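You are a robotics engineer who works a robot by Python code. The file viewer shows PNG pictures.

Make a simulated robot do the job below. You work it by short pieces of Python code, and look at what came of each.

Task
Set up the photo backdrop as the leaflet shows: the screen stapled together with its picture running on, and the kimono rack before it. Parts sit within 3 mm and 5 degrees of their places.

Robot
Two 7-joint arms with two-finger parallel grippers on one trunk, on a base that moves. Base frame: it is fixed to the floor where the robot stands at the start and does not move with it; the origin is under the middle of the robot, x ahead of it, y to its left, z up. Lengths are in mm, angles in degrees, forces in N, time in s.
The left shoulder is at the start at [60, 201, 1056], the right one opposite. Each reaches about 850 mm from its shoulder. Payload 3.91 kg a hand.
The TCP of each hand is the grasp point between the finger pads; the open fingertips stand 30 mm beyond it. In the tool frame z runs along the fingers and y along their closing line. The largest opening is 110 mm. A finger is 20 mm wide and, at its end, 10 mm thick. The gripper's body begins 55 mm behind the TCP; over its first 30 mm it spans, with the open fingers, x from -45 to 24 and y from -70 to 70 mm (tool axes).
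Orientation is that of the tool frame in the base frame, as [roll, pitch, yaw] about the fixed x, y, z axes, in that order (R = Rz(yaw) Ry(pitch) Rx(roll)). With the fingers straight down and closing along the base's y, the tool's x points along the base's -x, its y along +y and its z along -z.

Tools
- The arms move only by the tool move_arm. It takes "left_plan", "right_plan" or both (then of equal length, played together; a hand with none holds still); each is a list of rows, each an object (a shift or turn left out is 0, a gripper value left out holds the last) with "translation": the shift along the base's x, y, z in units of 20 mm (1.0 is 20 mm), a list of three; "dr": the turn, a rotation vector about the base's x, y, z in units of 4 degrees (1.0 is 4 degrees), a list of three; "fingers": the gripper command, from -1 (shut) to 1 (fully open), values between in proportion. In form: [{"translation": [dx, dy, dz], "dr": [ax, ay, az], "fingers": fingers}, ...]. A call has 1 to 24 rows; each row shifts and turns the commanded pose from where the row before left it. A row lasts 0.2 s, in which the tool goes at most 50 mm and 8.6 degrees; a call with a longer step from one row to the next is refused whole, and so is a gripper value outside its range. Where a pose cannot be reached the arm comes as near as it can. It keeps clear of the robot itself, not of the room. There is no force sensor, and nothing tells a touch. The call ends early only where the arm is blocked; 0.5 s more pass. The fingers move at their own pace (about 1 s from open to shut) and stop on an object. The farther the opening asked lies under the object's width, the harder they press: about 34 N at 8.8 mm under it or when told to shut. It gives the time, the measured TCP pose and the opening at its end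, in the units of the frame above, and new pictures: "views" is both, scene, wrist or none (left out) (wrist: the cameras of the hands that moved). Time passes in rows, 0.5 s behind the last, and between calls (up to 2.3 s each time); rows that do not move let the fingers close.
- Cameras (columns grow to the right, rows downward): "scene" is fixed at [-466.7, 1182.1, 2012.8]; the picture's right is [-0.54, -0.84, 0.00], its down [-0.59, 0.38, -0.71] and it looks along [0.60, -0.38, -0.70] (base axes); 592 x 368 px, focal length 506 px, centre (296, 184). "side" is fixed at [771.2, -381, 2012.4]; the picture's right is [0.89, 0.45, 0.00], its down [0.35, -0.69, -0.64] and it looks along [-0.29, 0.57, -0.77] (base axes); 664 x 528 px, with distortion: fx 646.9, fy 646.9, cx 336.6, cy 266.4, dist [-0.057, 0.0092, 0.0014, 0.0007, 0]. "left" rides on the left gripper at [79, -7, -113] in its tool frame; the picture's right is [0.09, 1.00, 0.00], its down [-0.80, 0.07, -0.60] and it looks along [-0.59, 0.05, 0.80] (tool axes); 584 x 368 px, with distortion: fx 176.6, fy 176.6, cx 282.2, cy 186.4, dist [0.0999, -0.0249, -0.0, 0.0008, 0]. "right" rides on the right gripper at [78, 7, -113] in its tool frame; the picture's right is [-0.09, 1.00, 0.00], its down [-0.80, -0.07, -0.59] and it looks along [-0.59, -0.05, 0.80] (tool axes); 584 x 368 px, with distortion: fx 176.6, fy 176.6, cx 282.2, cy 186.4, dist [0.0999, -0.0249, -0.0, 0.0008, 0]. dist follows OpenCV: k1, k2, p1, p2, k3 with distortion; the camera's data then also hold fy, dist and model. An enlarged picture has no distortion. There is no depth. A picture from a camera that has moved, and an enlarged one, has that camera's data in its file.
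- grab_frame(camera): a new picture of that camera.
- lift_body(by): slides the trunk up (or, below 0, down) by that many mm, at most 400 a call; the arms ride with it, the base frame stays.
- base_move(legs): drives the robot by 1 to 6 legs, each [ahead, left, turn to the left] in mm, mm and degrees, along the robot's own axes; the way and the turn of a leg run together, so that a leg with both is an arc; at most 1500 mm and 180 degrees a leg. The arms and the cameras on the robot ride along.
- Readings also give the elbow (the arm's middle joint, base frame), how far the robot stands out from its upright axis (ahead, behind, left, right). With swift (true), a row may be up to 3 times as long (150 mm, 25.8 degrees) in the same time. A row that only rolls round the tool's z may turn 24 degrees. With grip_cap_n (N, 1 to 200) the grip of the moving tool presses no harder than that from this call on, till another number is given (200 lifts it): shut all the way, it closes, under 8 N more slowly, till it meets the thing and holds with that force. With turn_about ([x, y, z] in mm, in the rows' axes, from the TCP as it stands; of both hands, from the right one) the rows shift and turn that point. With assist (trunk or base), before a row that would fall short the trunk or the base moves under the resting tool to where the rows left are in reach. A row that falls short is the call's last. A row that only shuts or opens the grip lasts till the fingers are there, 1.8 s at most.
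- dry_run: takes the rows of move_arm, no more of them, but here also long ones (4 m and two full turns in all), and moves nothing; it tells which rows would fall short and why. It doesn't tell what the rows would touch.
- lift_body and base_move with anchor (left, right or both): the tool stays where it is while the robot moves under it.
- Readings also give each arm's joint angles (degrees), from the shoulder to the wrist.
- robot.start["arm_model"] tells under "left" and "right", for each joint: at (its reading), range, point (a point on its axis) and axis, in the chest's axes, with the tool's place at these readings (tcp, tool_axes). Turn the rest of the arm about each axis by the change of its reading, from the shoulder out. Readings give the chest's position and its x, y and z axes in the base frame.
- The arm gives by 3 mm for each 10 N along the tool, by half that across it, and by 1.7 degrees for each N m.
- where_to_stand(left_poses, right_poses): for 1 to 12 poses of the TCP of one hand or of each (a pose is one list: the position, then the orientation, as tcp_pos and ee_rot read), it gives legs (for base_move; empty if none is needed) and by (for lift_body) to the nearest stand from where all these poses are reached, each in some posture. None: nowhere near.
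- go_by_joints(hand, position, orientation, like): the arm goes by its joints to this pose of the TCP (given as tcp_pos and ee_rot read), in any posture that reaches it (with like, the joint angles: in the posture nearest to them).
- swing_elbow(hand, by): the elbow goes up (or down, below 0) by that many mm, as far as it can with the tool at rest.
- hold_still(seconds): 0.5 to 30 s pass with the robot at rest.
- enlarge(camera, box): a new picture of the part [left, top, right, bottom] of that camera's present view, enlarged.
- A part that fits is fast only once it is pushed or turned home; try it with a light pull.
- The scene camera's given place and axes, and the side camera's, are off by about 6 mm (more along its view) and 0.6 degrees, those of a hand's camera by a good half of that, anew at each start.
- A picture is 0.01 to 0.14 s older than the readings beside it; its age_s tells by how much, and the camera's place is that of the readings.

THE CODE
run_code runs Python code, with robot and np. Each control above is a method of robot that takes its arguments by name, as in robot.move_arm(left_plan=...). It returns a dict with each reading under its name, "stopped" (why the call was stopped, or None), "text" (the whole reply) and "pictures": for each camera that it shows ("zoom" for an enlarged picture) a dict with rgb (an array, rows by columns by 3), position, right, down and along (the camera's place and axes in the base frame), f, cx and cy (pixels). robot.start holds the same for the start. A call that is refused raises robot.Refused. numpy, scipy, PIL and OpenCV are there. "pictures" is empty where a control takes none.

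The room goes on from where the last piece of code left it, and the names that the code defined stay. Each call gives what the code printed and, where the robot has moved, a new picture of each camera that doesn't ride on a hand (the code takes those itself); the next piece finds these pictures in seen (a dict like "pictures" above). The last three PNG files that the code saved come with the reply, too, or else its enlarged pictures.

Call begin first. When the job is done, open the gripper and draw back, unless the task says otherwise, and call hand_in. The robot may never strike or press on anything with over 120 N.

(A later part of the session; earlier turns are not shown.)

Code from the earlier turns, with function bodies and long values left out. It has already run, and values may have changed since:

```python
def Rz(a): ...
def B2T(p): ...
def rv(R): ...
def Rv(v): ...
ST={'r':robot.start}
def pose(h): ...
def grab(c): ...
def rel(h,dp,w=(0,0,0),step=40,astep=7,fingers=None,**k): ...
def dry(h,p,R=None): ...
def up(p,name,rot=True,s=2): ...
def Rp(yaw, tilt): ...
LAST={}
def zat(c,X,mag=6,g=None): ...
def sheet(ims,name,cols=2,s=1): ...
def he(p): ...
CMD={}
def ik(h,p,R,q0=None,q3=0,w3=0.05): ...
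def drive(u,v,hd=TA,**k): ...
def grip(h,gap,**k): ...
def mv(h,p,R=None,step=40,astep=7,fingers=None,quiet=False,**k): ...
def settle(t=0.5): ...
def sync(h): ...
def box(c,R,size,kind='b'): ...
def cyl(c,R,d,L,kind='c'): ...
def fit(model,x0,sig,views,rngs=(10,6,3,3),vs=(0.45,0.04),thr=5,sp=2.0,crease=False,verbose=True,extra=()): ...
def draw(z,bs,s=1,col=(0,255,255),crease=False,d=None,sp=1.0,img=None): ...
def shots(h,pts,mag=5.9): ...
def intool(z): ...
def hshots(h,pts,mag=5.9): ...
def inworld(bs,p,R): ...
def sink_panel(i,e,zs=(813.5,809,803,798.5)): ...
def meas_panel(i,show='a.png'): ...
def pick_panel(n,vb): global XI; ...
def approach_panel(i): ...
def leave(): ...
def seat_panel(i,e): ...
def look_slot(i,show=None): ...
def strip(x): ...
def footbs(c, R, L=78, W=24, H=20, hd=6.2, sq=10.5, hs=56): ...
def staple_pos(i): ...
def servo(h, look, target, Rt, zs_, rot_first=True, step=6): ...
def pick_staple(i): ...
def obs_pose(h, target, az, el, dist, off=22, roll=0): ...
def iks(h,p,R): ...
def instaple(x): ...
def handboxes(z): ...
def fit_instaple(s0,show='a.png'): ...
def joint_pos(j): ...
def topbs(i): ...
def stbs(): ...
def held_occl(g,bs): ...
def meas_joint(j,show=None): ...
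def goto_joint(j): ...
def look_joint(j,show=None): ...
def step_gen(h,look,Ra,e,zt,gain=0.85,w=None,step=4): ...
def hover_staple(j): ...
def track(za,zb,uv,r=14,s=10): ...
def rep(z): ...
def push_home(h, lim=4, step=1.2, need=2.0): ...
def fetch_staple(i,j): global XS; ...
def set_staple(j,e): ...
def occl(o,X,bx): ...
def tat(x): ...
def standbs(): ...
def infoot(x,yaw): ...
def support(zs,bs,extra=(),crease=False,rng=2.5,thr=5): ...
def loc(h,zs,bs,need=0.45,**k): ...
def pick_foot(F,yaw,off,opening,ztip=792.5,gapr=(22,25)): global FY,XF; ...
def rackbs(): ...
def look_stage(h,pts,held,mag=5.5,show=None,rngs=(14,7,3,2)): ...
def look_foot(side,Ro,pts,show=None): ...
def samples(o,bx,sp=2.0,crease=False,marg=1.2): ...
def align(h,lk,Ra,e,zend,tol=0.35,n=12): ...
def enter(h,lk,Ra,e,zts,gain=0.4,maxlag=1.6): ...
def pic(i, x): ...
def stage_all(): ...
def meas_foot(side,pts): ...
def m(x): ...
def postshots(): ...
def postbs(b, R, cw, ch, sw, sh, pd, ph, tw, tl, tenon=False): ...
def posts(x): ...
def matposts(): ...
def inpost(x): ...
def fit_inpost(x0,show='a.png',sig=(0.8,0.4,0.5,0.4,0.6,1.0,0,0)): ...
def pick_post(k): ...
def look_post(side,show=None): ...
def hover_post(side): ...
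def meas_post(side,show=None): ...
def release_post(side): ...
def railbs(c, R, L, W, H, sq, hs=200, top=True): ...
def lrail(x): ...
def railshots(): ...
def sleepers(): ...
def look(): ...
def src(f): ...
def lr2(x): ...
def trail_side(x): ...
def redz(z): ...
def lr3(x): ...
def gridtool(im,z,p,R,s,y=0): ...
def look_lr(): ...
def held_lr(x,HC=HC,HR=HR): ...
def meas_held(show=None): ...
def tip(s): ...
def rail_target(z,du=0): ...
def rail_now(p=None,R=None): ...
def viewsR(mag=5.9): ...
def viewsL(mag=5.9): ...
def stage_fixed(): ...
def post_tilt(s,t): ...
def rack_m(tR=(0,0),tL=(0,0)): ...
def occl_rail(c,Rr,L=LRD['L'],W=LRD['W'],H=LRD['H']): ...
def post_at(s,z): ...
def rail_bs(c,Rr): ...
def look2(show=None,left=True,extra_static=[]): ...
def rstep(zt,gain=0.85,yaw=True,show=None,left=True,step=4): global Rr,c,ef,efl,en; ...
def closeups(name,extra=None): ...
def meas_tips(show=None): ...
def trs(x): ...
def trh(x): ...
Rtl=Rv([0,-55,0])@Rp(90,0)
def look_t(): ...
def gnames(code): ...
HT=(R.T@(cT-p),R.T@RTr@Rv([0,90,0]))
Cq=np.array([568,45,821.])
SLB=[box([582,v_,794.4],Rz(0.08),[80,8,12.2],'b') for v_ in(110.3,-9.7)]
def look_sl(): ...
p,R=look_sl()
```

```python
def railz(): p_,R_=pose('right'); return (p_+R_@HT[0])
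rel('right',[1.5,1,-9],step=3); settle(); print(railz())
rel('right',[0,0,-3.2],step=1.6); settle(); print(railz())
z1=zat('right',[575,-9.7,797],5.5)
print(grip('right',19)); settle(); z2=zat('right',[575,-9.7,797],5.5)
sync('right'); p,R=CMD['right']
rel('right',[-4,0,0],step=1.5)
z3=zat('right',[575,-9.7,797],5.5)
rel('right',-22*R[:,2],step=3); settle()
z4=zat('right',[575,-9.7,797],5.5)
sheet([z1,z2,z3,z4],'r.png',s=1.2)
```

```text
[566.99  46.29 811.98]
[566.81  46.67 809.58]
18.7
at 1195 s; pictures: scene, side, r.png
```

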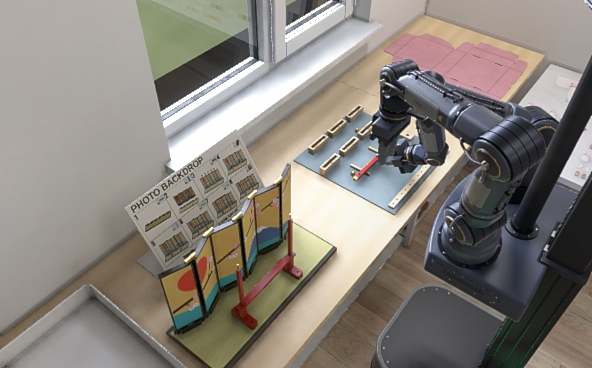

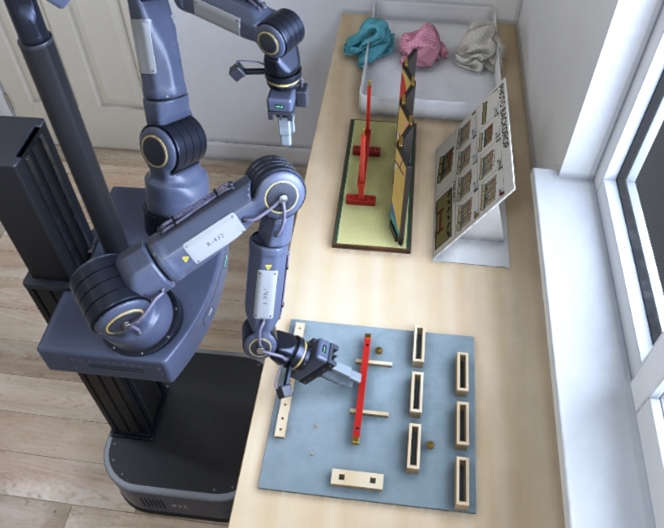

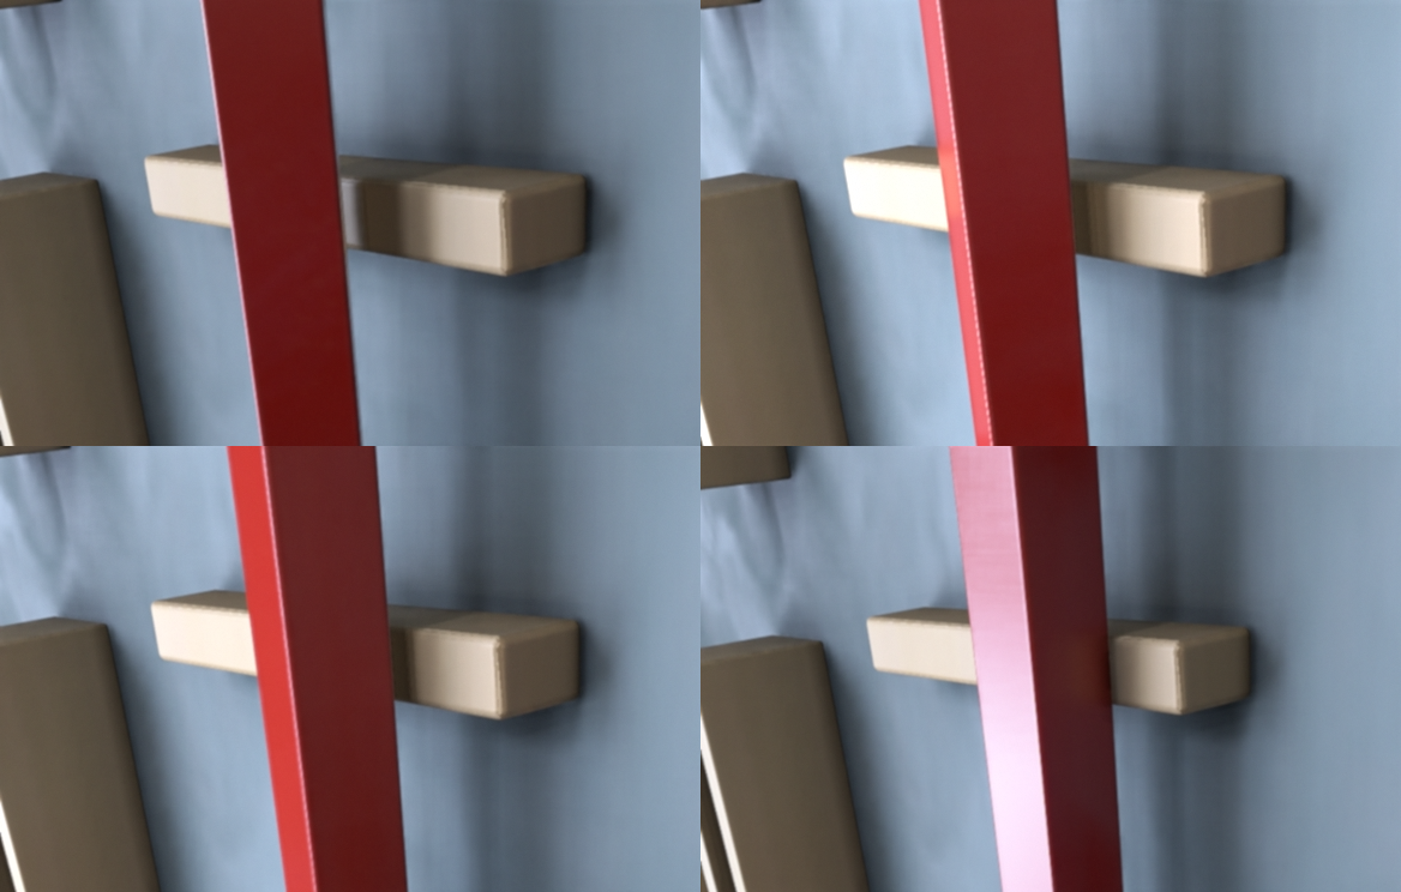

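```python
sync('right'); p,R=CMD['right']
mv('right',p+[0,0,60],R,step=12)
for a_ in(40,25,12,0):
    mv('right',[530+(55-a_)*0.5,45,900],Rv([0,-a_,0])@Rp(90,0),step=12,astep=4)
grip('right',34)
VU=[]
for P in [(560,-20,855),(530,-10,860),(560,190,855),(590,200,860)]:
    mv('right',P,Rp(90,0),step=25,quiet=True); settle()
    pts=[(560,152,812),(560,115,812),(590,143,800)] if P[1]>100 else [(560,-62,812),(560,-25,812)]
    g,zs=shots('right',pts,5.9); VU.append((g,zs))
TD=dict(L=259.4,W=13.0,H=12.0,hd=7.0)
def toprail(c,R,L=259.4,W=13.0,H=12.0,hd=7.0,holes=True):
    return [box(c,R,[W,L,H],'b')]+([cyl(c+s*100*R[:,1]+R[:,2]*H/2,R,hd,0.01,'h') for s in(-1,1)] if holes else [])
mt=lambda x:toprail(np.array([x[0],x[1],800.4+6+x[3]]),Rz(x[2]),W=x[4],hd=x[5])
XU,dU,sd=fit(mt,[560,46,0,0,13,7],[3,3,1,0.5,0.4,0.5],[[redz(z) for z in zs[:2]] for g,zs in VU],rngs=(24,14,8,5,3,3),extra=sleepers(),sp=1.2); print(dU)
sheet([draw(VU[k][1][0],mt(XU),1.25,d=dU[k],sp=1.5) for k in range(4)],'r.png',cols=2)
```

```text
right at [524.09  46.13 897.9 ] err [-1.06  0.43 -0.61] [-0.    0.1  -0.02] q [-43.  72. -40. 132.   8. -58. -64.]
right at [537.07  44.39 899.2 ] err [-0.43 -0.61 -0.8 ] [-0.  -0.2 -0.3] q [-41.  61. -41. 126.  -4. -31. -64.]
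right at [544.74  43.83 899.5 ] err [-0.26 -1.17 -0.5 ] [-0.1  0.2 -0.1] q [-33.  52. -33. 116. -14.  -4. -64.]
right at [551.76  44.68 900.6 ] err [ 0.26 -0.32  0.6 ] [ 0.2  0.2 -0.3] q [-23.  49. -22. 106. -16.  18. -68.]
right at [556.69  44.48 898.5 ] err [-0.81 -0.52 -1.5 ] [-0.  -0.1 -0.3] q [-16.  52. -16.  96. -13.  37. -73.]
right at [587.49 200.46 856.9 ] err [-2.51  0.46 -3.1 ] [-0.2  0.2 -0.1] q [-28.  70. -13.  75.  -9.  44. -60.]
fit [563.08  43.35  -0.38   0.47  13.68   6.82] 
 sd [0.26 0.26 0.07 0.41 0.08 0.08] n 199 med 0.33 inl 0.90
[[-0.29  0.08 -0.05  0.    0.01  0.  ]
 [-0.02  0.52  0.15  0.01  0.    0.01]
 [-0.02 -0.38 -0.16 -0.01  0.   -0.  ]
 [ 0.26 -0.17 -0.32 -0.01 -0.01  0.  ]]
at 1209 s; pictures: scene, side, r.png
```

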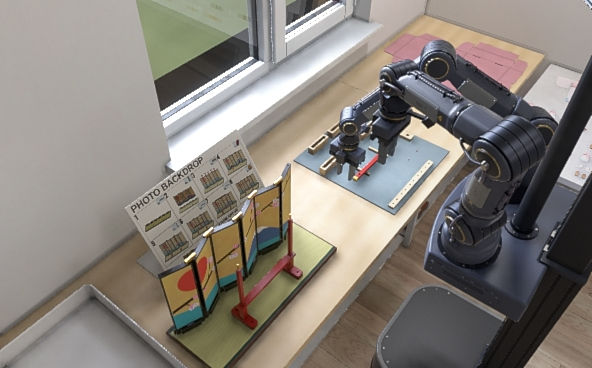

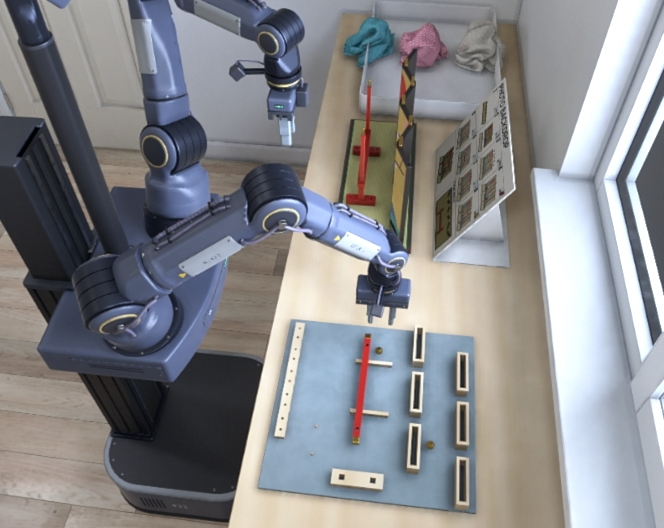

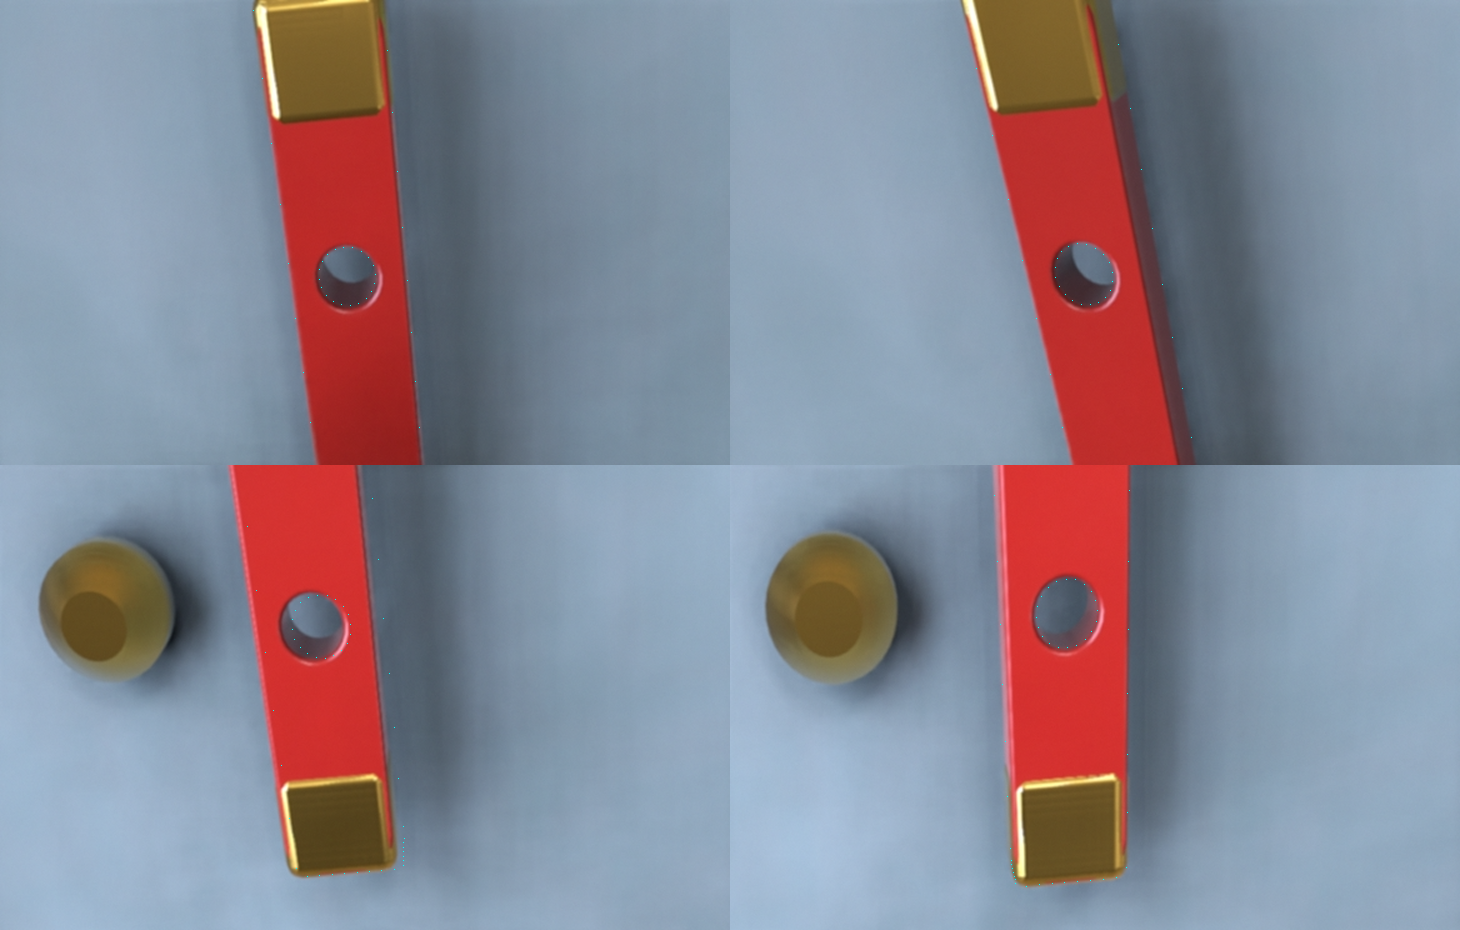

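```python
cU=np.array([XU[0],XU[1],806.6]); RU=Rz(XU[2])
TD=dict(L=259.4,W=13.6,H=12.0,hd=6.9)
Rg=RU@Rv([-6,0,0])@Rp(90,0); gp=cU+RU@[0,-28,0]; pg=gp-22*Rg[:,2]; print(pg)
grip('right',28)
mv('right',pg+[0,0,30],Rg,step=20,astep=5)
def look_u():
    settle(); g,zs=shots('right',[cU+[0,-105,6],cU+[0,-55,6]],5.5); zs=[redz(z) for z in zs]
    return loc('right',zs,toprail(cU,RU,**TD),setc=False,rngs=(20,10,5,3,2),vs=(1.0,0.05),extra=sleepers())
p,R=look_u(); print(LAST['sup'],p-pg)
e=p-pg; rel('right',[-e[0],-e[1],-18],w=0.55*rv(Rg@R.T),step=6); p,R=look_u(); e=p-pg; print(e,rv(R@Rg.T))
rel('right',[-0.5*e[0],-0.5*e[1],pg[2]-pose('right')[0][2]],step=4); p,R=look_u(); print(pose('right')[0]-pg, p-pg, rv(R@Rg.T))
sheet([draw(z,LAST['bs'],1.3,sp=2) for z in LAST['zs']],'r.png')
```

```text
[562.91  17.65 828.48]
right at [563.36  17.79 856.9 ] err [ 0.45  0.14 -1.58] [-0.1   0.2  -0.14] q [-16.  59. -20.  93. -16.  34. -70.]
loc [562.41  16.45 856.11] d [-0.82 -0.52 -0.68 -0.    0.   -0.  ] vs cmd [-0.5  -1.2  -2.37] [-0.04  0.17 -0.14]
(0.96, 54) [-0.5  -1.2  27.63]
loc [562.31  17.45 838.79] d [ 0.46 -0.86 -0.7  -0.01 -0.01 -0.01] vs cmd [-1.11 -1.41 -1.69] [-0.1   0.35 -0.2 ]
[-0.6  -0.21 10.31] [-0.08  0.25 -0.12]
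loc [563.51  17.49 827.53] d [-0.64 -0.06 -0.9  -0.    0.   -0.  ] vs cmd [-0.21 -1.46 -2.43] [-0.08  0.29 -0.19]
[1.18 0.4  0.32] [ 0.6  -0.16 -0.95] [-0.05  0.2  -0.11]
at 1217 s; pictures: scene, side, r.png
```

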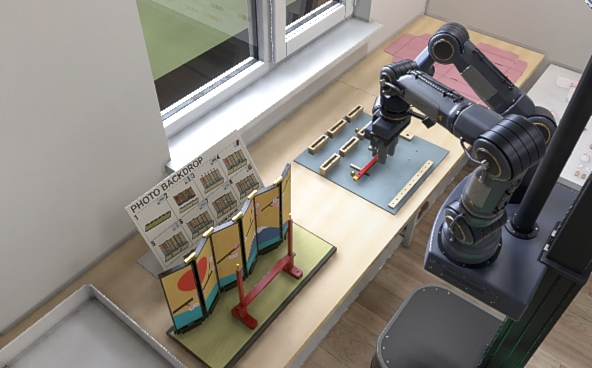

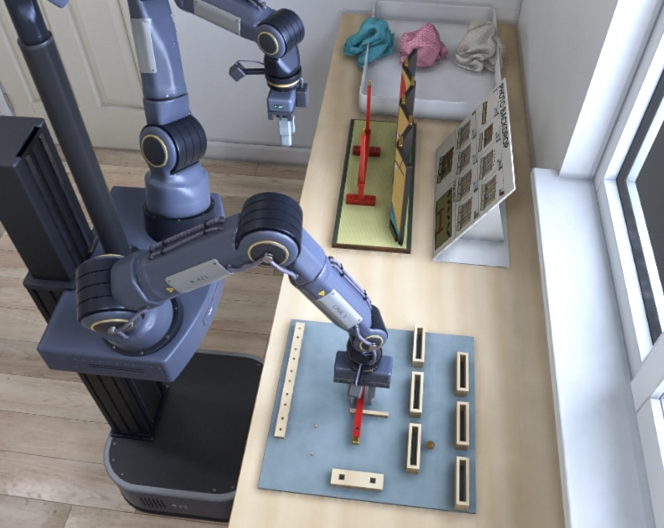

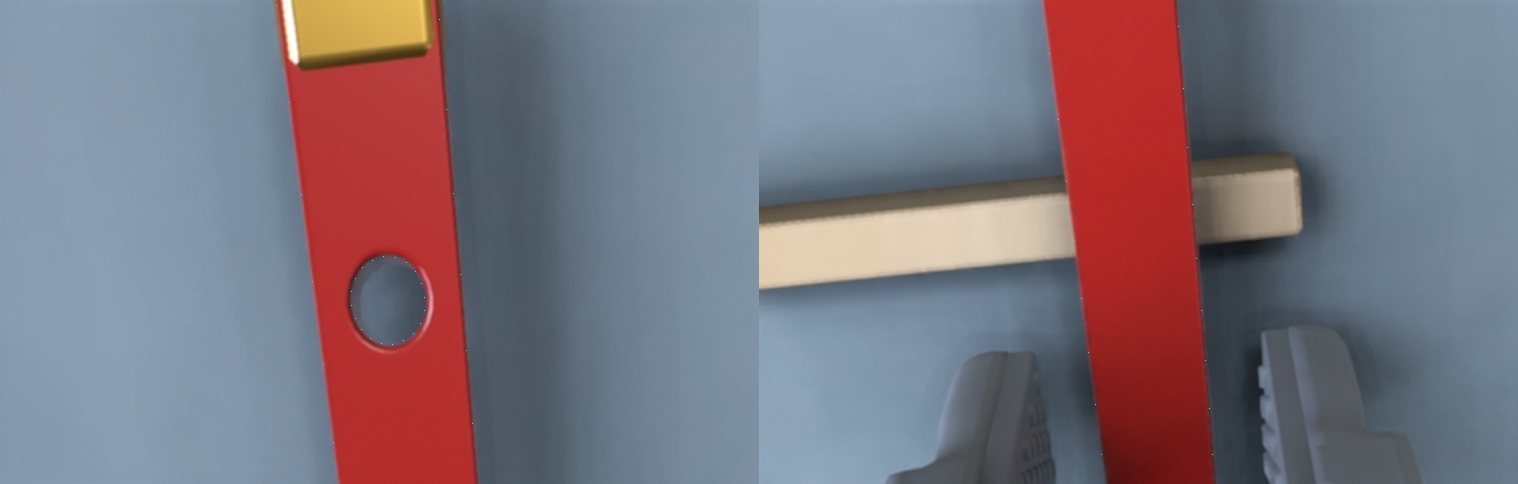

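```python
print(grip('right',0)); settle()
p,R=look_u(); print(pose('right')[0]-pg, p-pg, rv(R@Rg.T))
p[2]=0.5*(p[2]+pose('right')[0][2])
HC=R.T@(cU-p); HR=R.T@RU; print(HC,HR)
sync('right')
rel('right',[0,0,12],step=3); rel('right',[0,0,60],step=12); settle(); print(ST['r']['right_finger_gap'])
def meas_held_t(show=None):
    HC0,HR0=HC.copy(),HR.copy(); m=lambda x:toprail(HC0+HR0@x[:3],HR0@Rv(x[3:6]),**TD)
    g,zs=hshots('right',[HC+HR@[0,-105,6],HC+HR@[0,-60,6],HC+HR@[0,-15,6]],5.5); zs=[intool(redz(z)) for z in zs]
    x,d,sd=fit(m,np.zeros(6),[0.5,1,0.4,0.3,0.2,0.5],[zs],vs=None,rngs=(8,4,3,2),sp=1.0)
    if show: sheet([draw(z,m(x),1.3,sp=1) for z in zs],show)
    return x
xh=meas_held_t('r.png')
```

```text
13.0
loc [562.95  17.05 828.13] d [-0.41  0.24 -0.87  0.   -0.   -0.  ] vs cmd [-0.77 -1.91 -1.83] [ 0.25 -0.1  -0.27]
[0.93 0.28 0.72] [ 0.04 -0.6  -0.35] [ 0.27 -0.19 -0.19]
[-28.37   0.2   19.33] [[-0.   -0.99  0.1 ]
 [-1.    0.   -0.  ]
 [ 0.   -0.1  -0.99]]
13.0
fit [ 0.11 -0.02  0.13 -0.1   0.03 -0.09] 
 sd [0.16 0.08 0.38 0.28 0.19 0.11] n 49 med 0.45 inl 0.90
at 1222 s; pictures: scene, side, r.png
```

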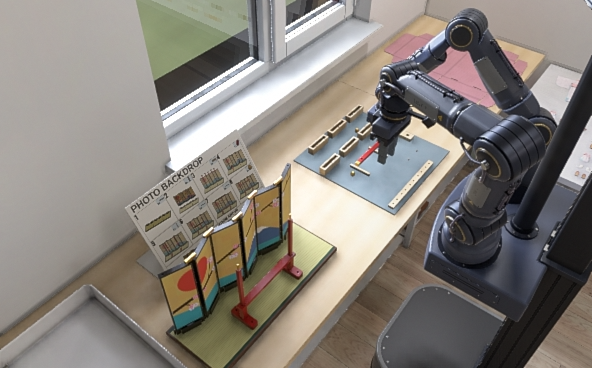

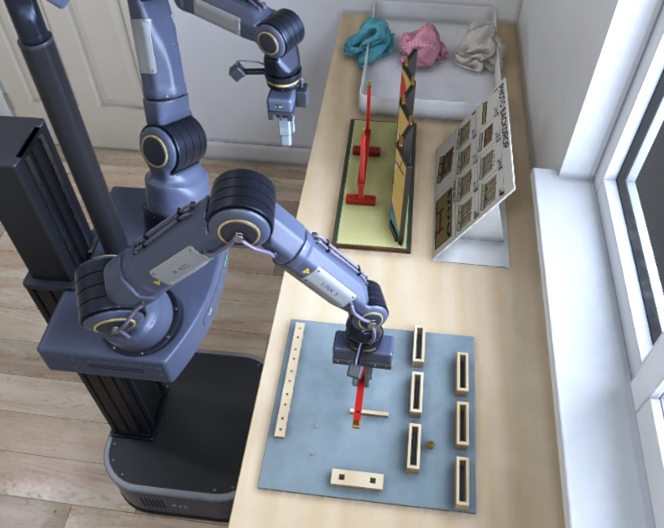

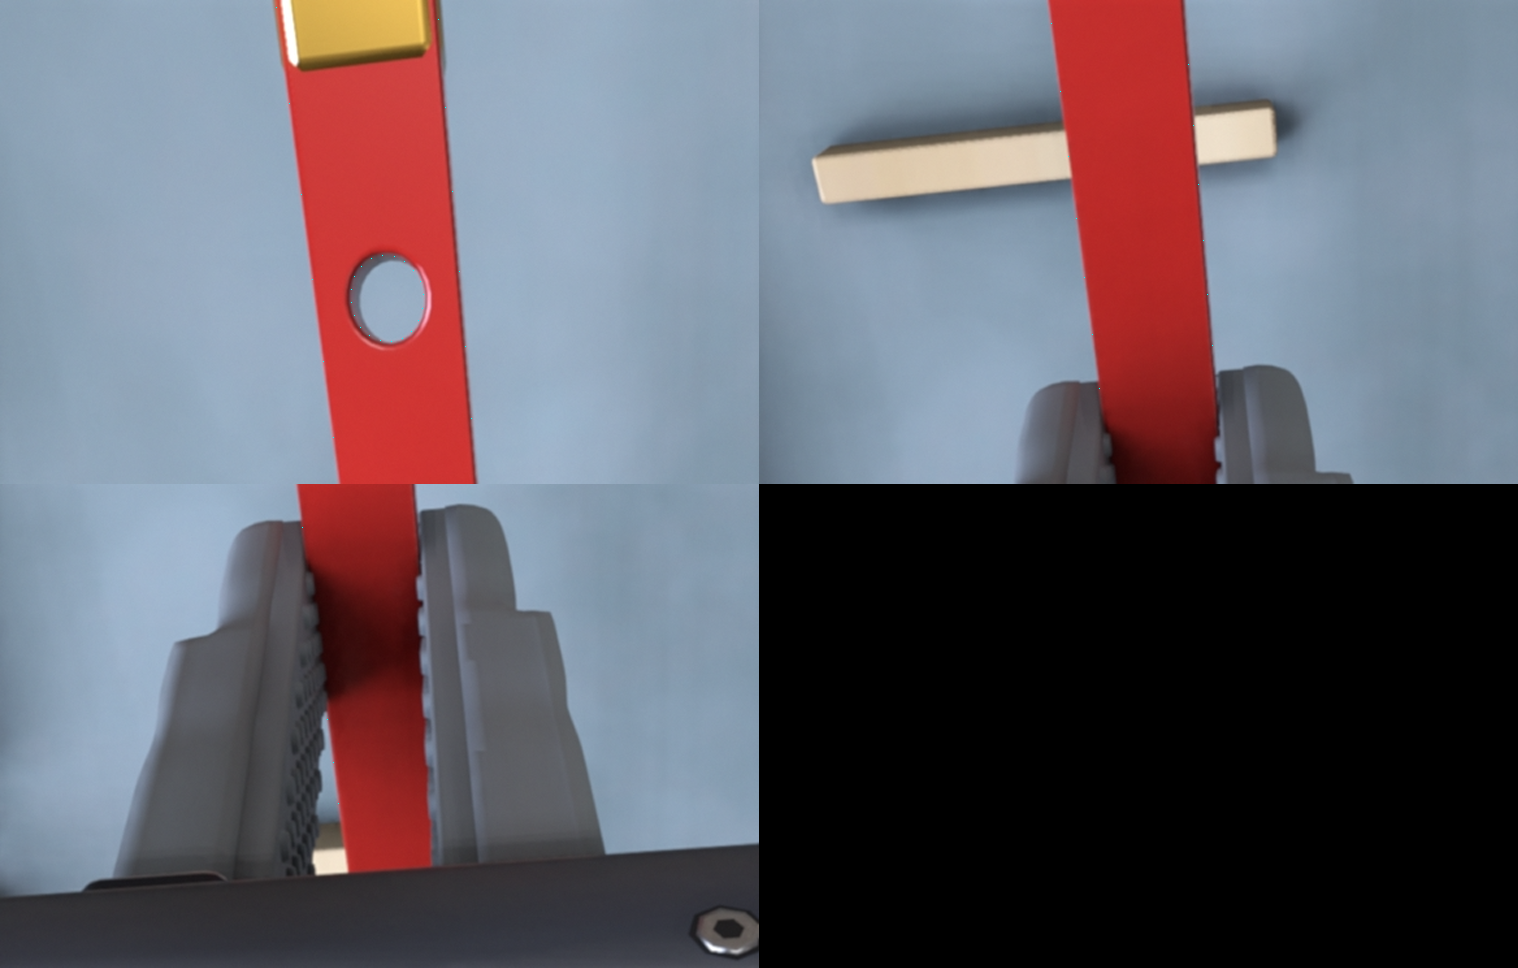

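```python
HC=HC+HR@xh[:3]; HR=HR@Rv(xh[3:])
RD=dict(TD)
def rail_bs(c,Rr): return toprail(c,Rr,**RD)
sync('right')
mv('right',[520,20,1000],Rg,step=25)
mv('right',[450,45,1150],Rg,step=25)
drive(30,800); sync('right'); sync('left'); settle()
print(pose('right')[0],pose('left')[0],ST['r']['right_finger_gap'])
p,Rt=rail_target(1075,-25); mv('right',p,Rt,step=20)
mv('left',[470,960,1150],Rp(0,0),step=25)
mv('left',[530,912,1092],Rp(0,0),step=15)
c,Rr,en,ef,efl=look2('r.png')
```

```text
right at [ 520.26   20.71 1001.2 ] err [0.26 0.71 1.2 ] [0.   0.2  0.36] q [-27.  36. -23. 102. -17.  48. -70.]
right at [ 449.17   45.84 1149.6 ] err [-0.83  0.84 -0.4 ] [0.   0.2  0.36] q [-41.  15. -20. 104. -20.  73. -61.]
base (array([ 33.46, 802.13]), 20.7)
[ 422.41  655.03 1150.5 ] [ 341.53 1001.49 1199.  ] 13.0
right at [ 479.12  671.96 1096.6 ] err [-1.03  1.19 -0.29] [ 0.13  0.02 -0.29] q [-35.  28. -20.  98. -17.  64. -64.]
left at [ 469.04  960.93 1148.8 ] err [-0.96  0.93 -1.2 ] [-0.   0.2  0. ] q [-20.  19.  -4.  95. -19.  73.  23.]
left at [ 530.28  911.93 1091.4 ] err [ 0.28 -0.07 -0.6 ] [-0.   0.1  0. ] q [-20.  34.  -3.  86. -19.  67.  26.]
z 1074.9/1075.0 near [-25.95   0.23] far(kin) [-25.24   0.17] far(left) [-25.61   0.71   0.17] roll -0.04 sup (0.8, 554) (0.75, 701) read z 1096.8
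at 1235 s; pictures: scene, side, r.png
```

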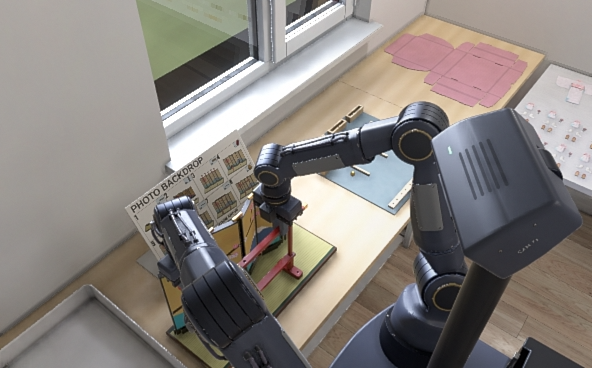

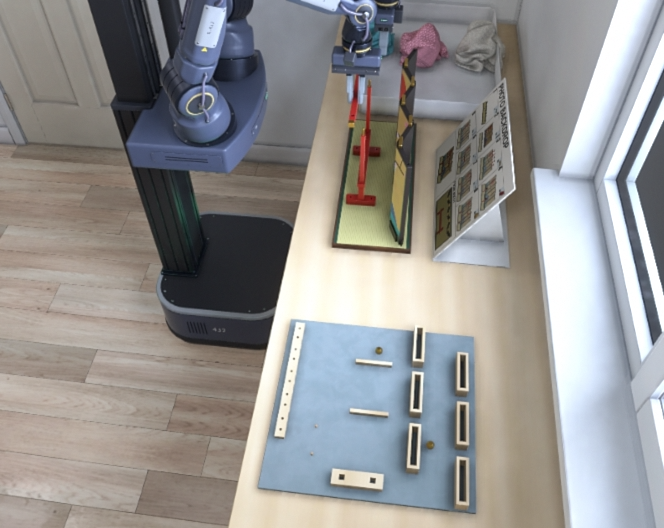

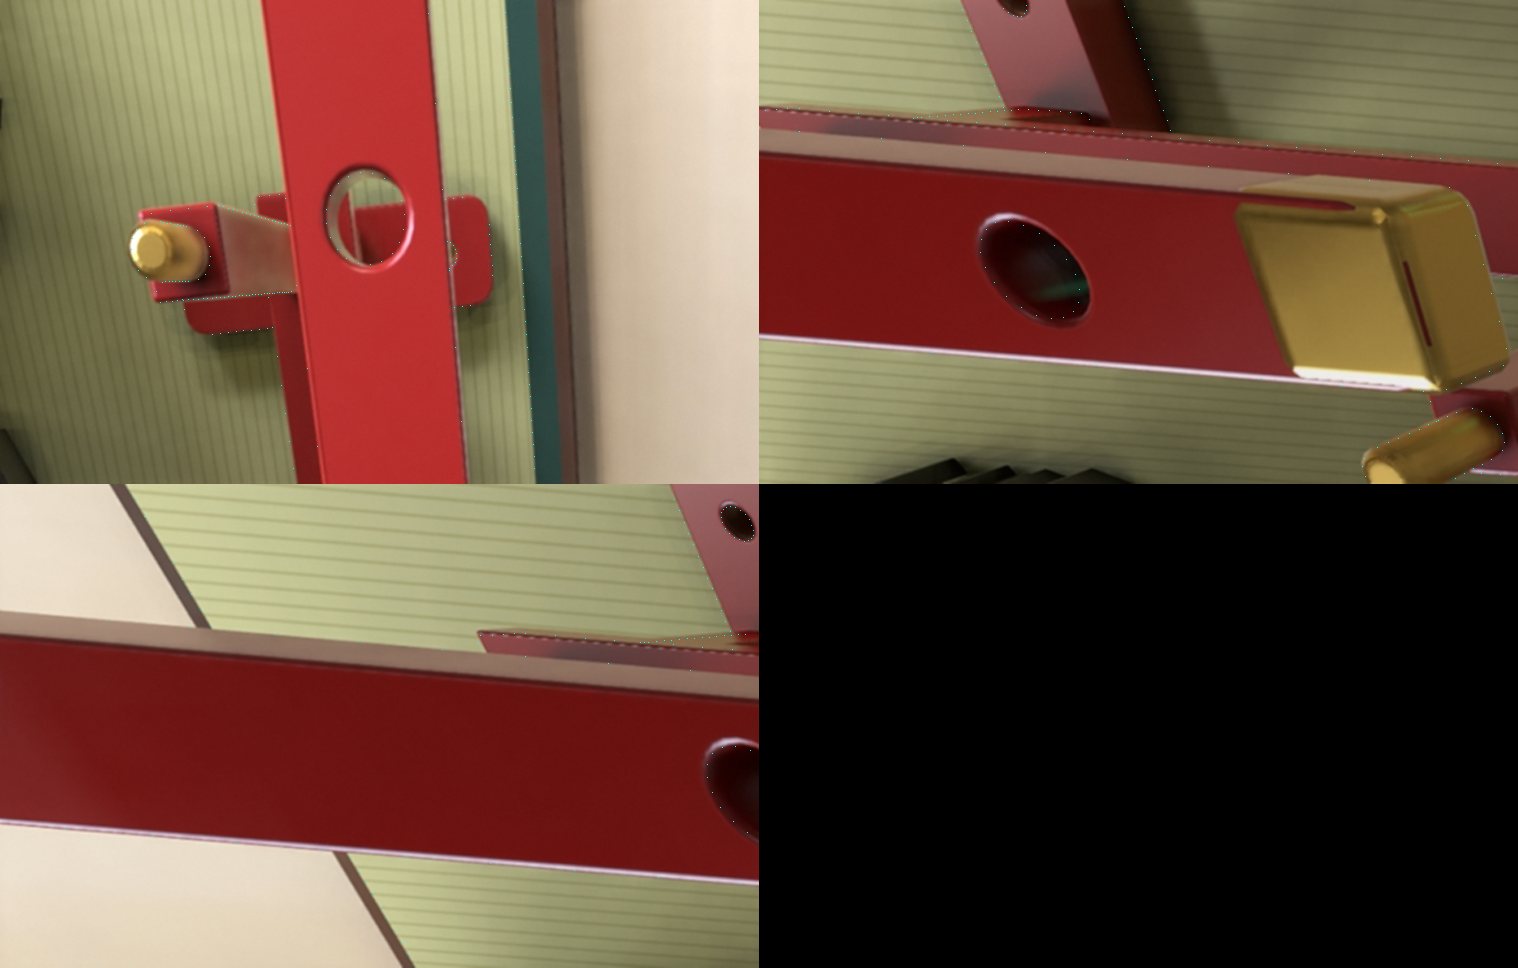

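```python
rel('right',[25.4,-0.3,-8],w=[0,0,0.1],step=6); c,Rr,en,ef,efl=look2()
for zt in(1061,1056,1052.7): rstep(zt,gain=0.45,show='r.png')
zr,zl=closeups('r2.png')
```

```text
z 1066.4/1066.5 near [0.42 0.03] far(kin) [ 1.04 -0.  ] far(left) [ 0.65  0.54 -0.4 ] roll 0.09 sup (0.88, 422) (0.75, 768) read z 1088.7
z 1061.2/1061.3 near [0.07 0.7 ] far(kin) [-0.85  0.67] far(left) [-0.91  1.13 -0.12] roll 0.07 sup (0.87, 397) (0.71, 817) read z 1083.3
    lag 0.1
z 1056.1/1056.4 near [-0.11  0.01] far(kin) [0.56 0.01] far(left) [ 0.53  0.78 -0.4 ] roll 0.13 sup (0.85, 389) (0.73, 842) read z 1077.5
    lag -0.6
z 1052.6/1052.9 near [ 0.13 -0.61] far(kin) [ 0.8 -0.6] far(left) [ 0.79  0.3  -0.54] roll 0.13 sup (0.87, 387) (0.72, 851) read z 1073.8
    lag -0.1
at 1240 s; pictures: scene, side, r.png, r2.png
```

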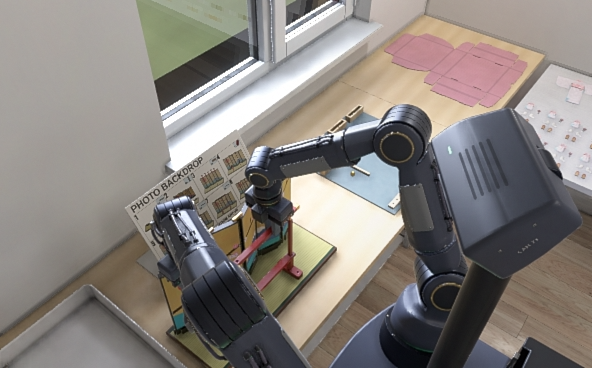

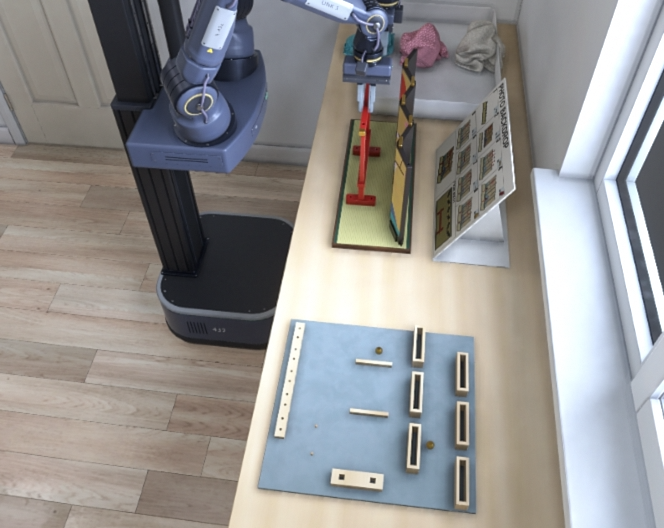

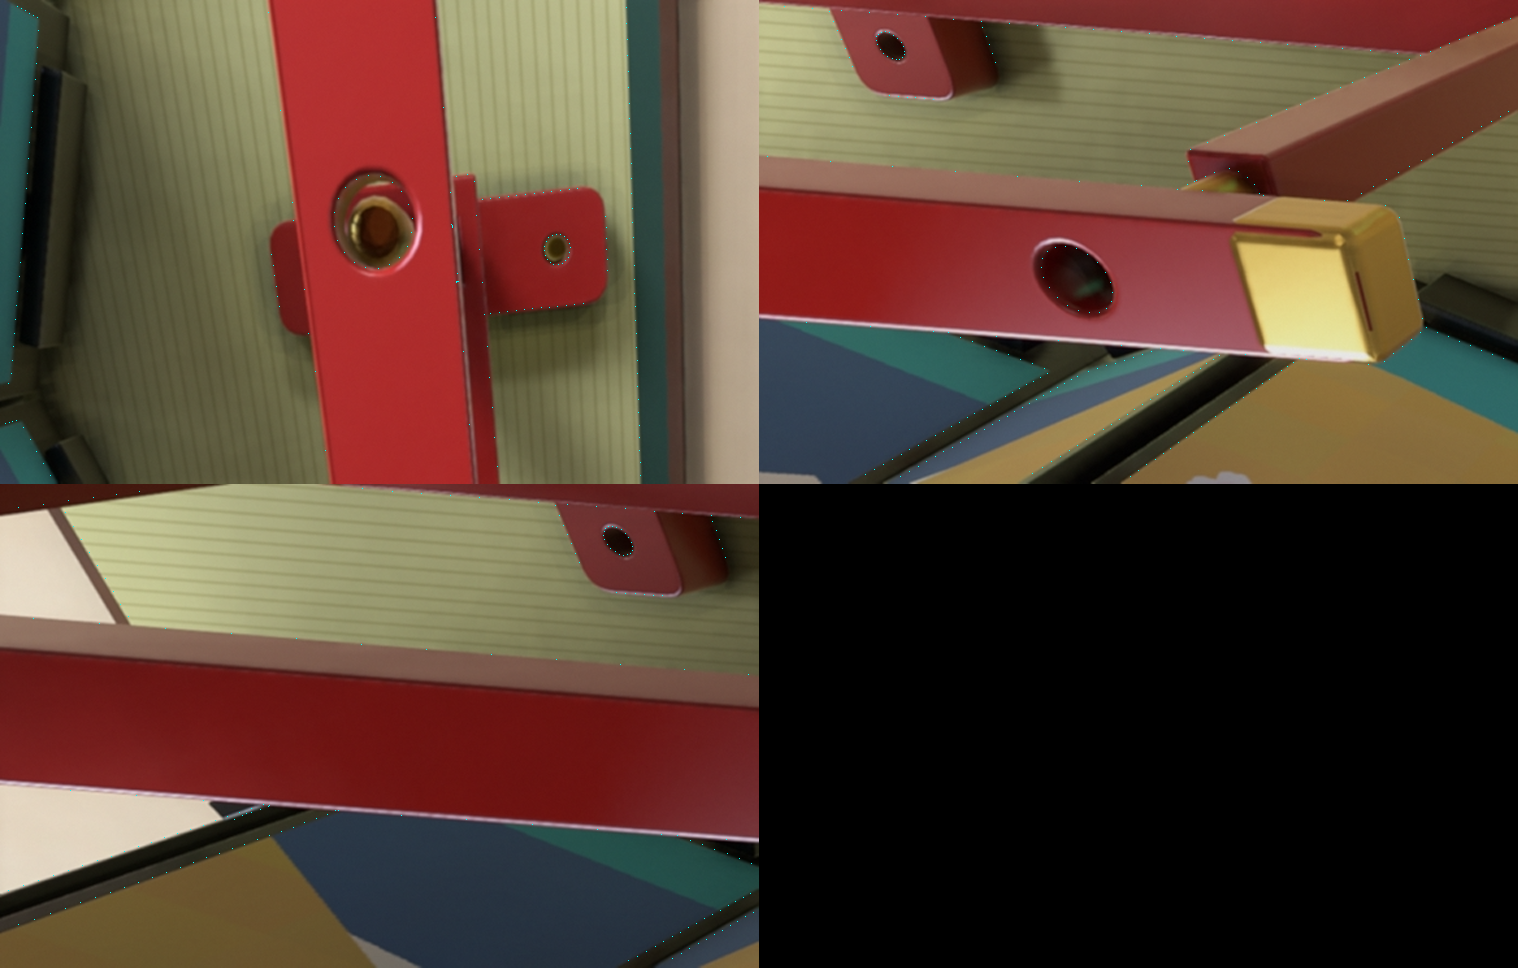

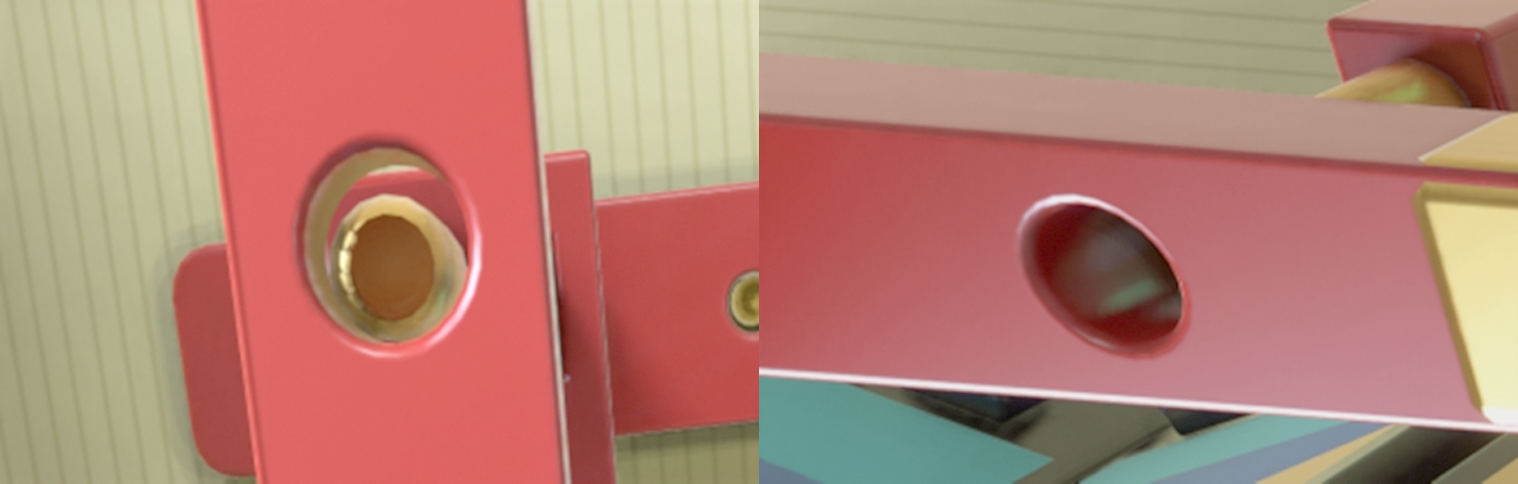

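```python
rel('right',[-0.05,0.1,-3.8],w=[0,0,0.03],step=1.3)
c,Rr,en,ef,efl=look2('r.png'); zr,zl=closeups('r2.png')
```

```text
z 1049.1/1049.4 near [-0.38 -0.34] far(kin) [ 0.16 -0.31] far(left) [ 0.11  0.4  -0.34] roll 0.15 sup (0.84, 384) (0.72, 879) read z 1071.0
at 1242 s; pictures: scene, side, r.png, r2.png
```

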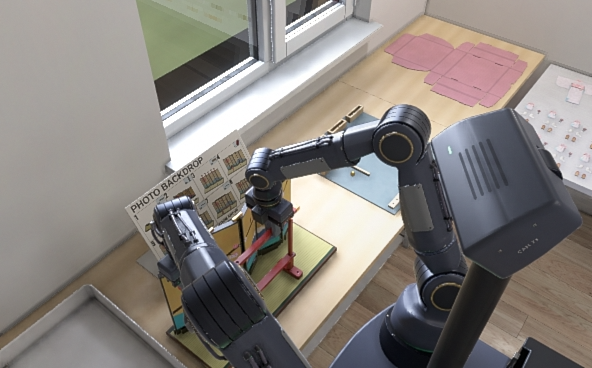

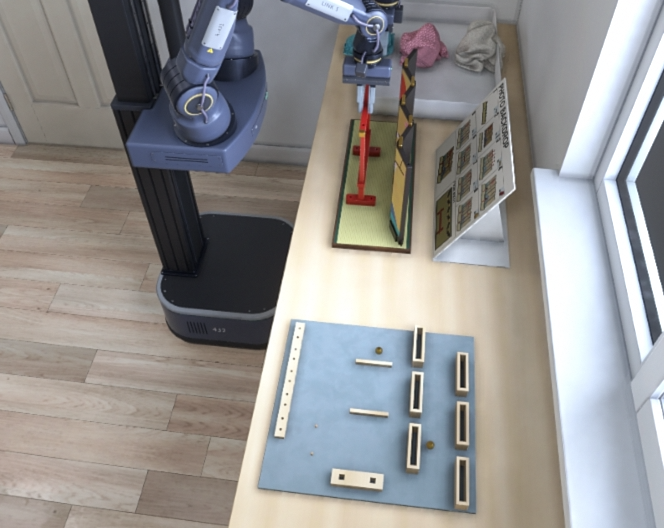

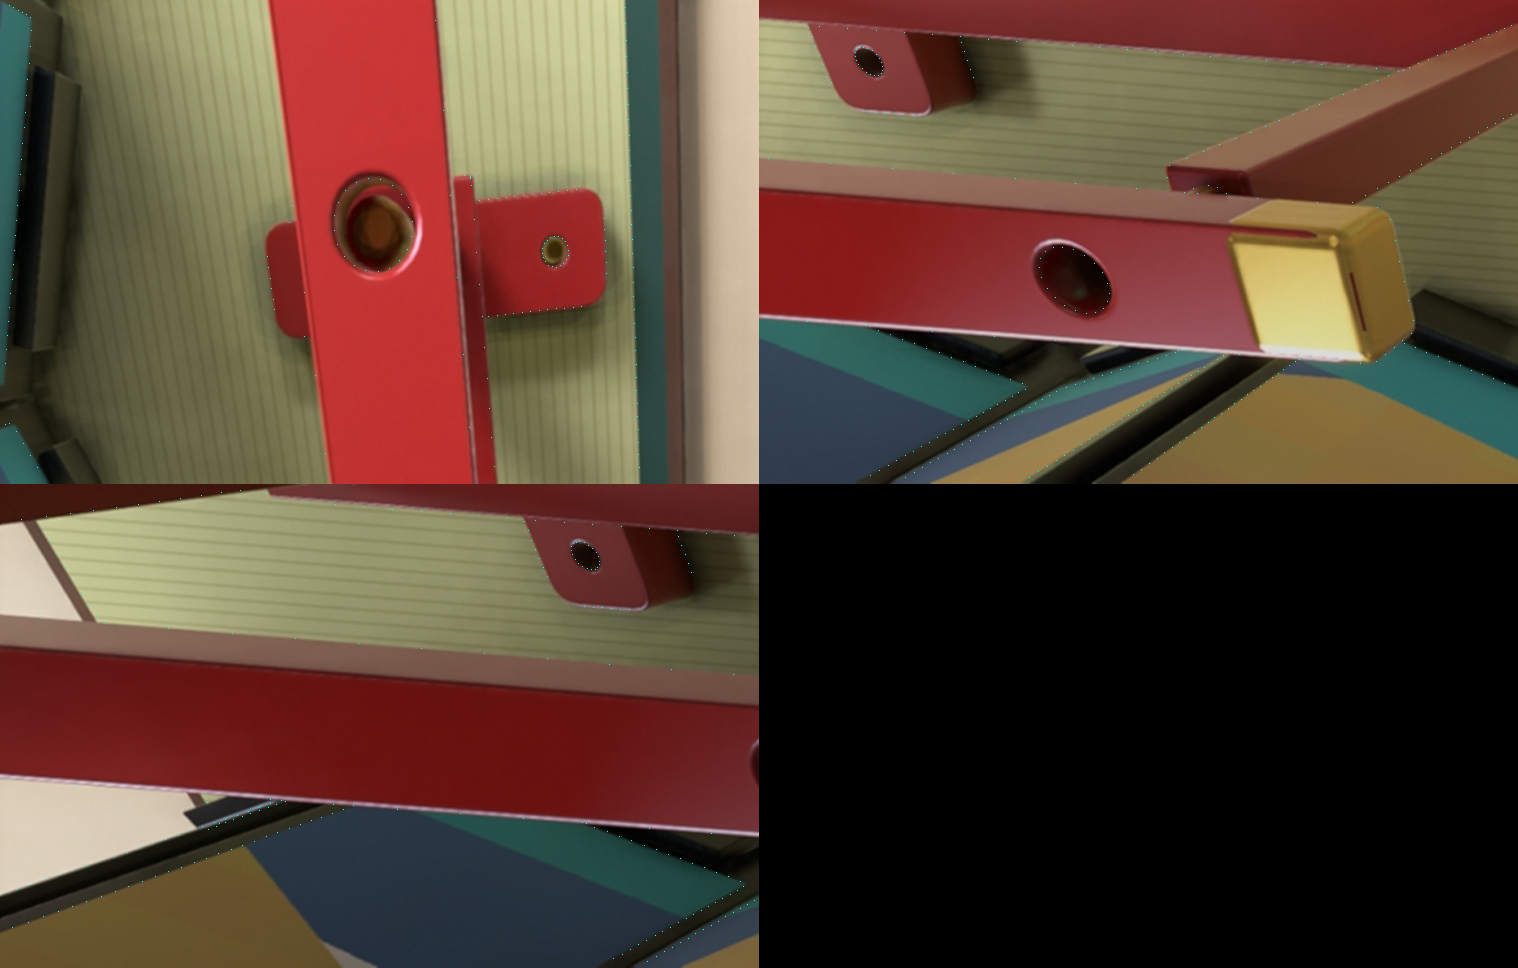

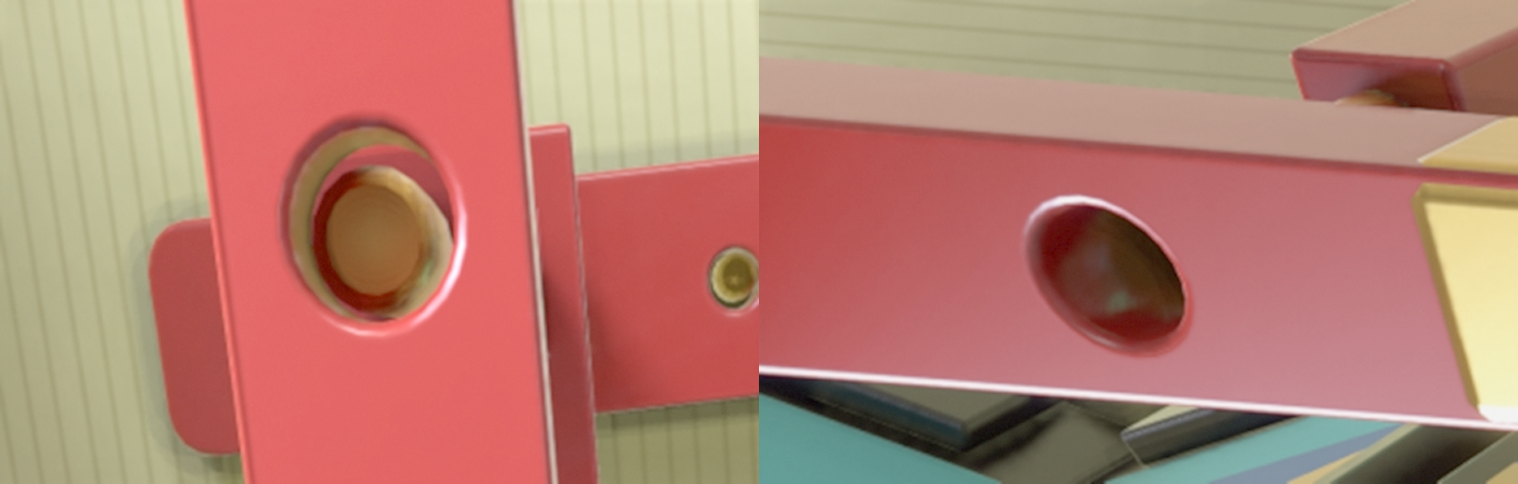

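```python
for zt in(1046,1041,1036,1032.5):
    lag=rstep(zt,gain=0.3,yaw=False,step=1.7)
    assert abs(Rr[2,1]*200)<1.3 and c[2]<zt+1.2
zr,zl=closeups('r2.png')
```

```text
z 1045.5/1045.8 near [-0.59 -0.4 ] far(kin) [ 0.06 -0.36] far(left) [ 0.16  0.46 -0.35] roll 0.12 sup (0.84, 348) (0.71, 927) read z 1066.7
    lag -1.1
z 1041.3/1041.7 near [-0.51 -0.55] far(kin) [ 0.17 -0.5 ] far(left) [-0.07 -0.2   0.03] roll 0.13 sup (0.84, 369) (0.72, 932) read z 1063.8
    lag 1.7
z 1035.3/1035.4 near [ 0.02 -0.66] far(kin) [ 0.69 -0.58] far(left) [ 0.91  0.1  -0.24] roll 0.10 sup (0.8, 366) (0.7, 975) read z 1056.8
    lag -1.5
z 1033.2/1033.4 near [-0.   -0.31] far(kin) [ 0.68 -0.23] far(left) [ 0.45  0.42 -0.19] roll 0.15 sup (0.79, 364) (0.72, 1013) read z 1054.9
    lag 1.0
at 1247 s; pictures: scene, side, r2.png
```

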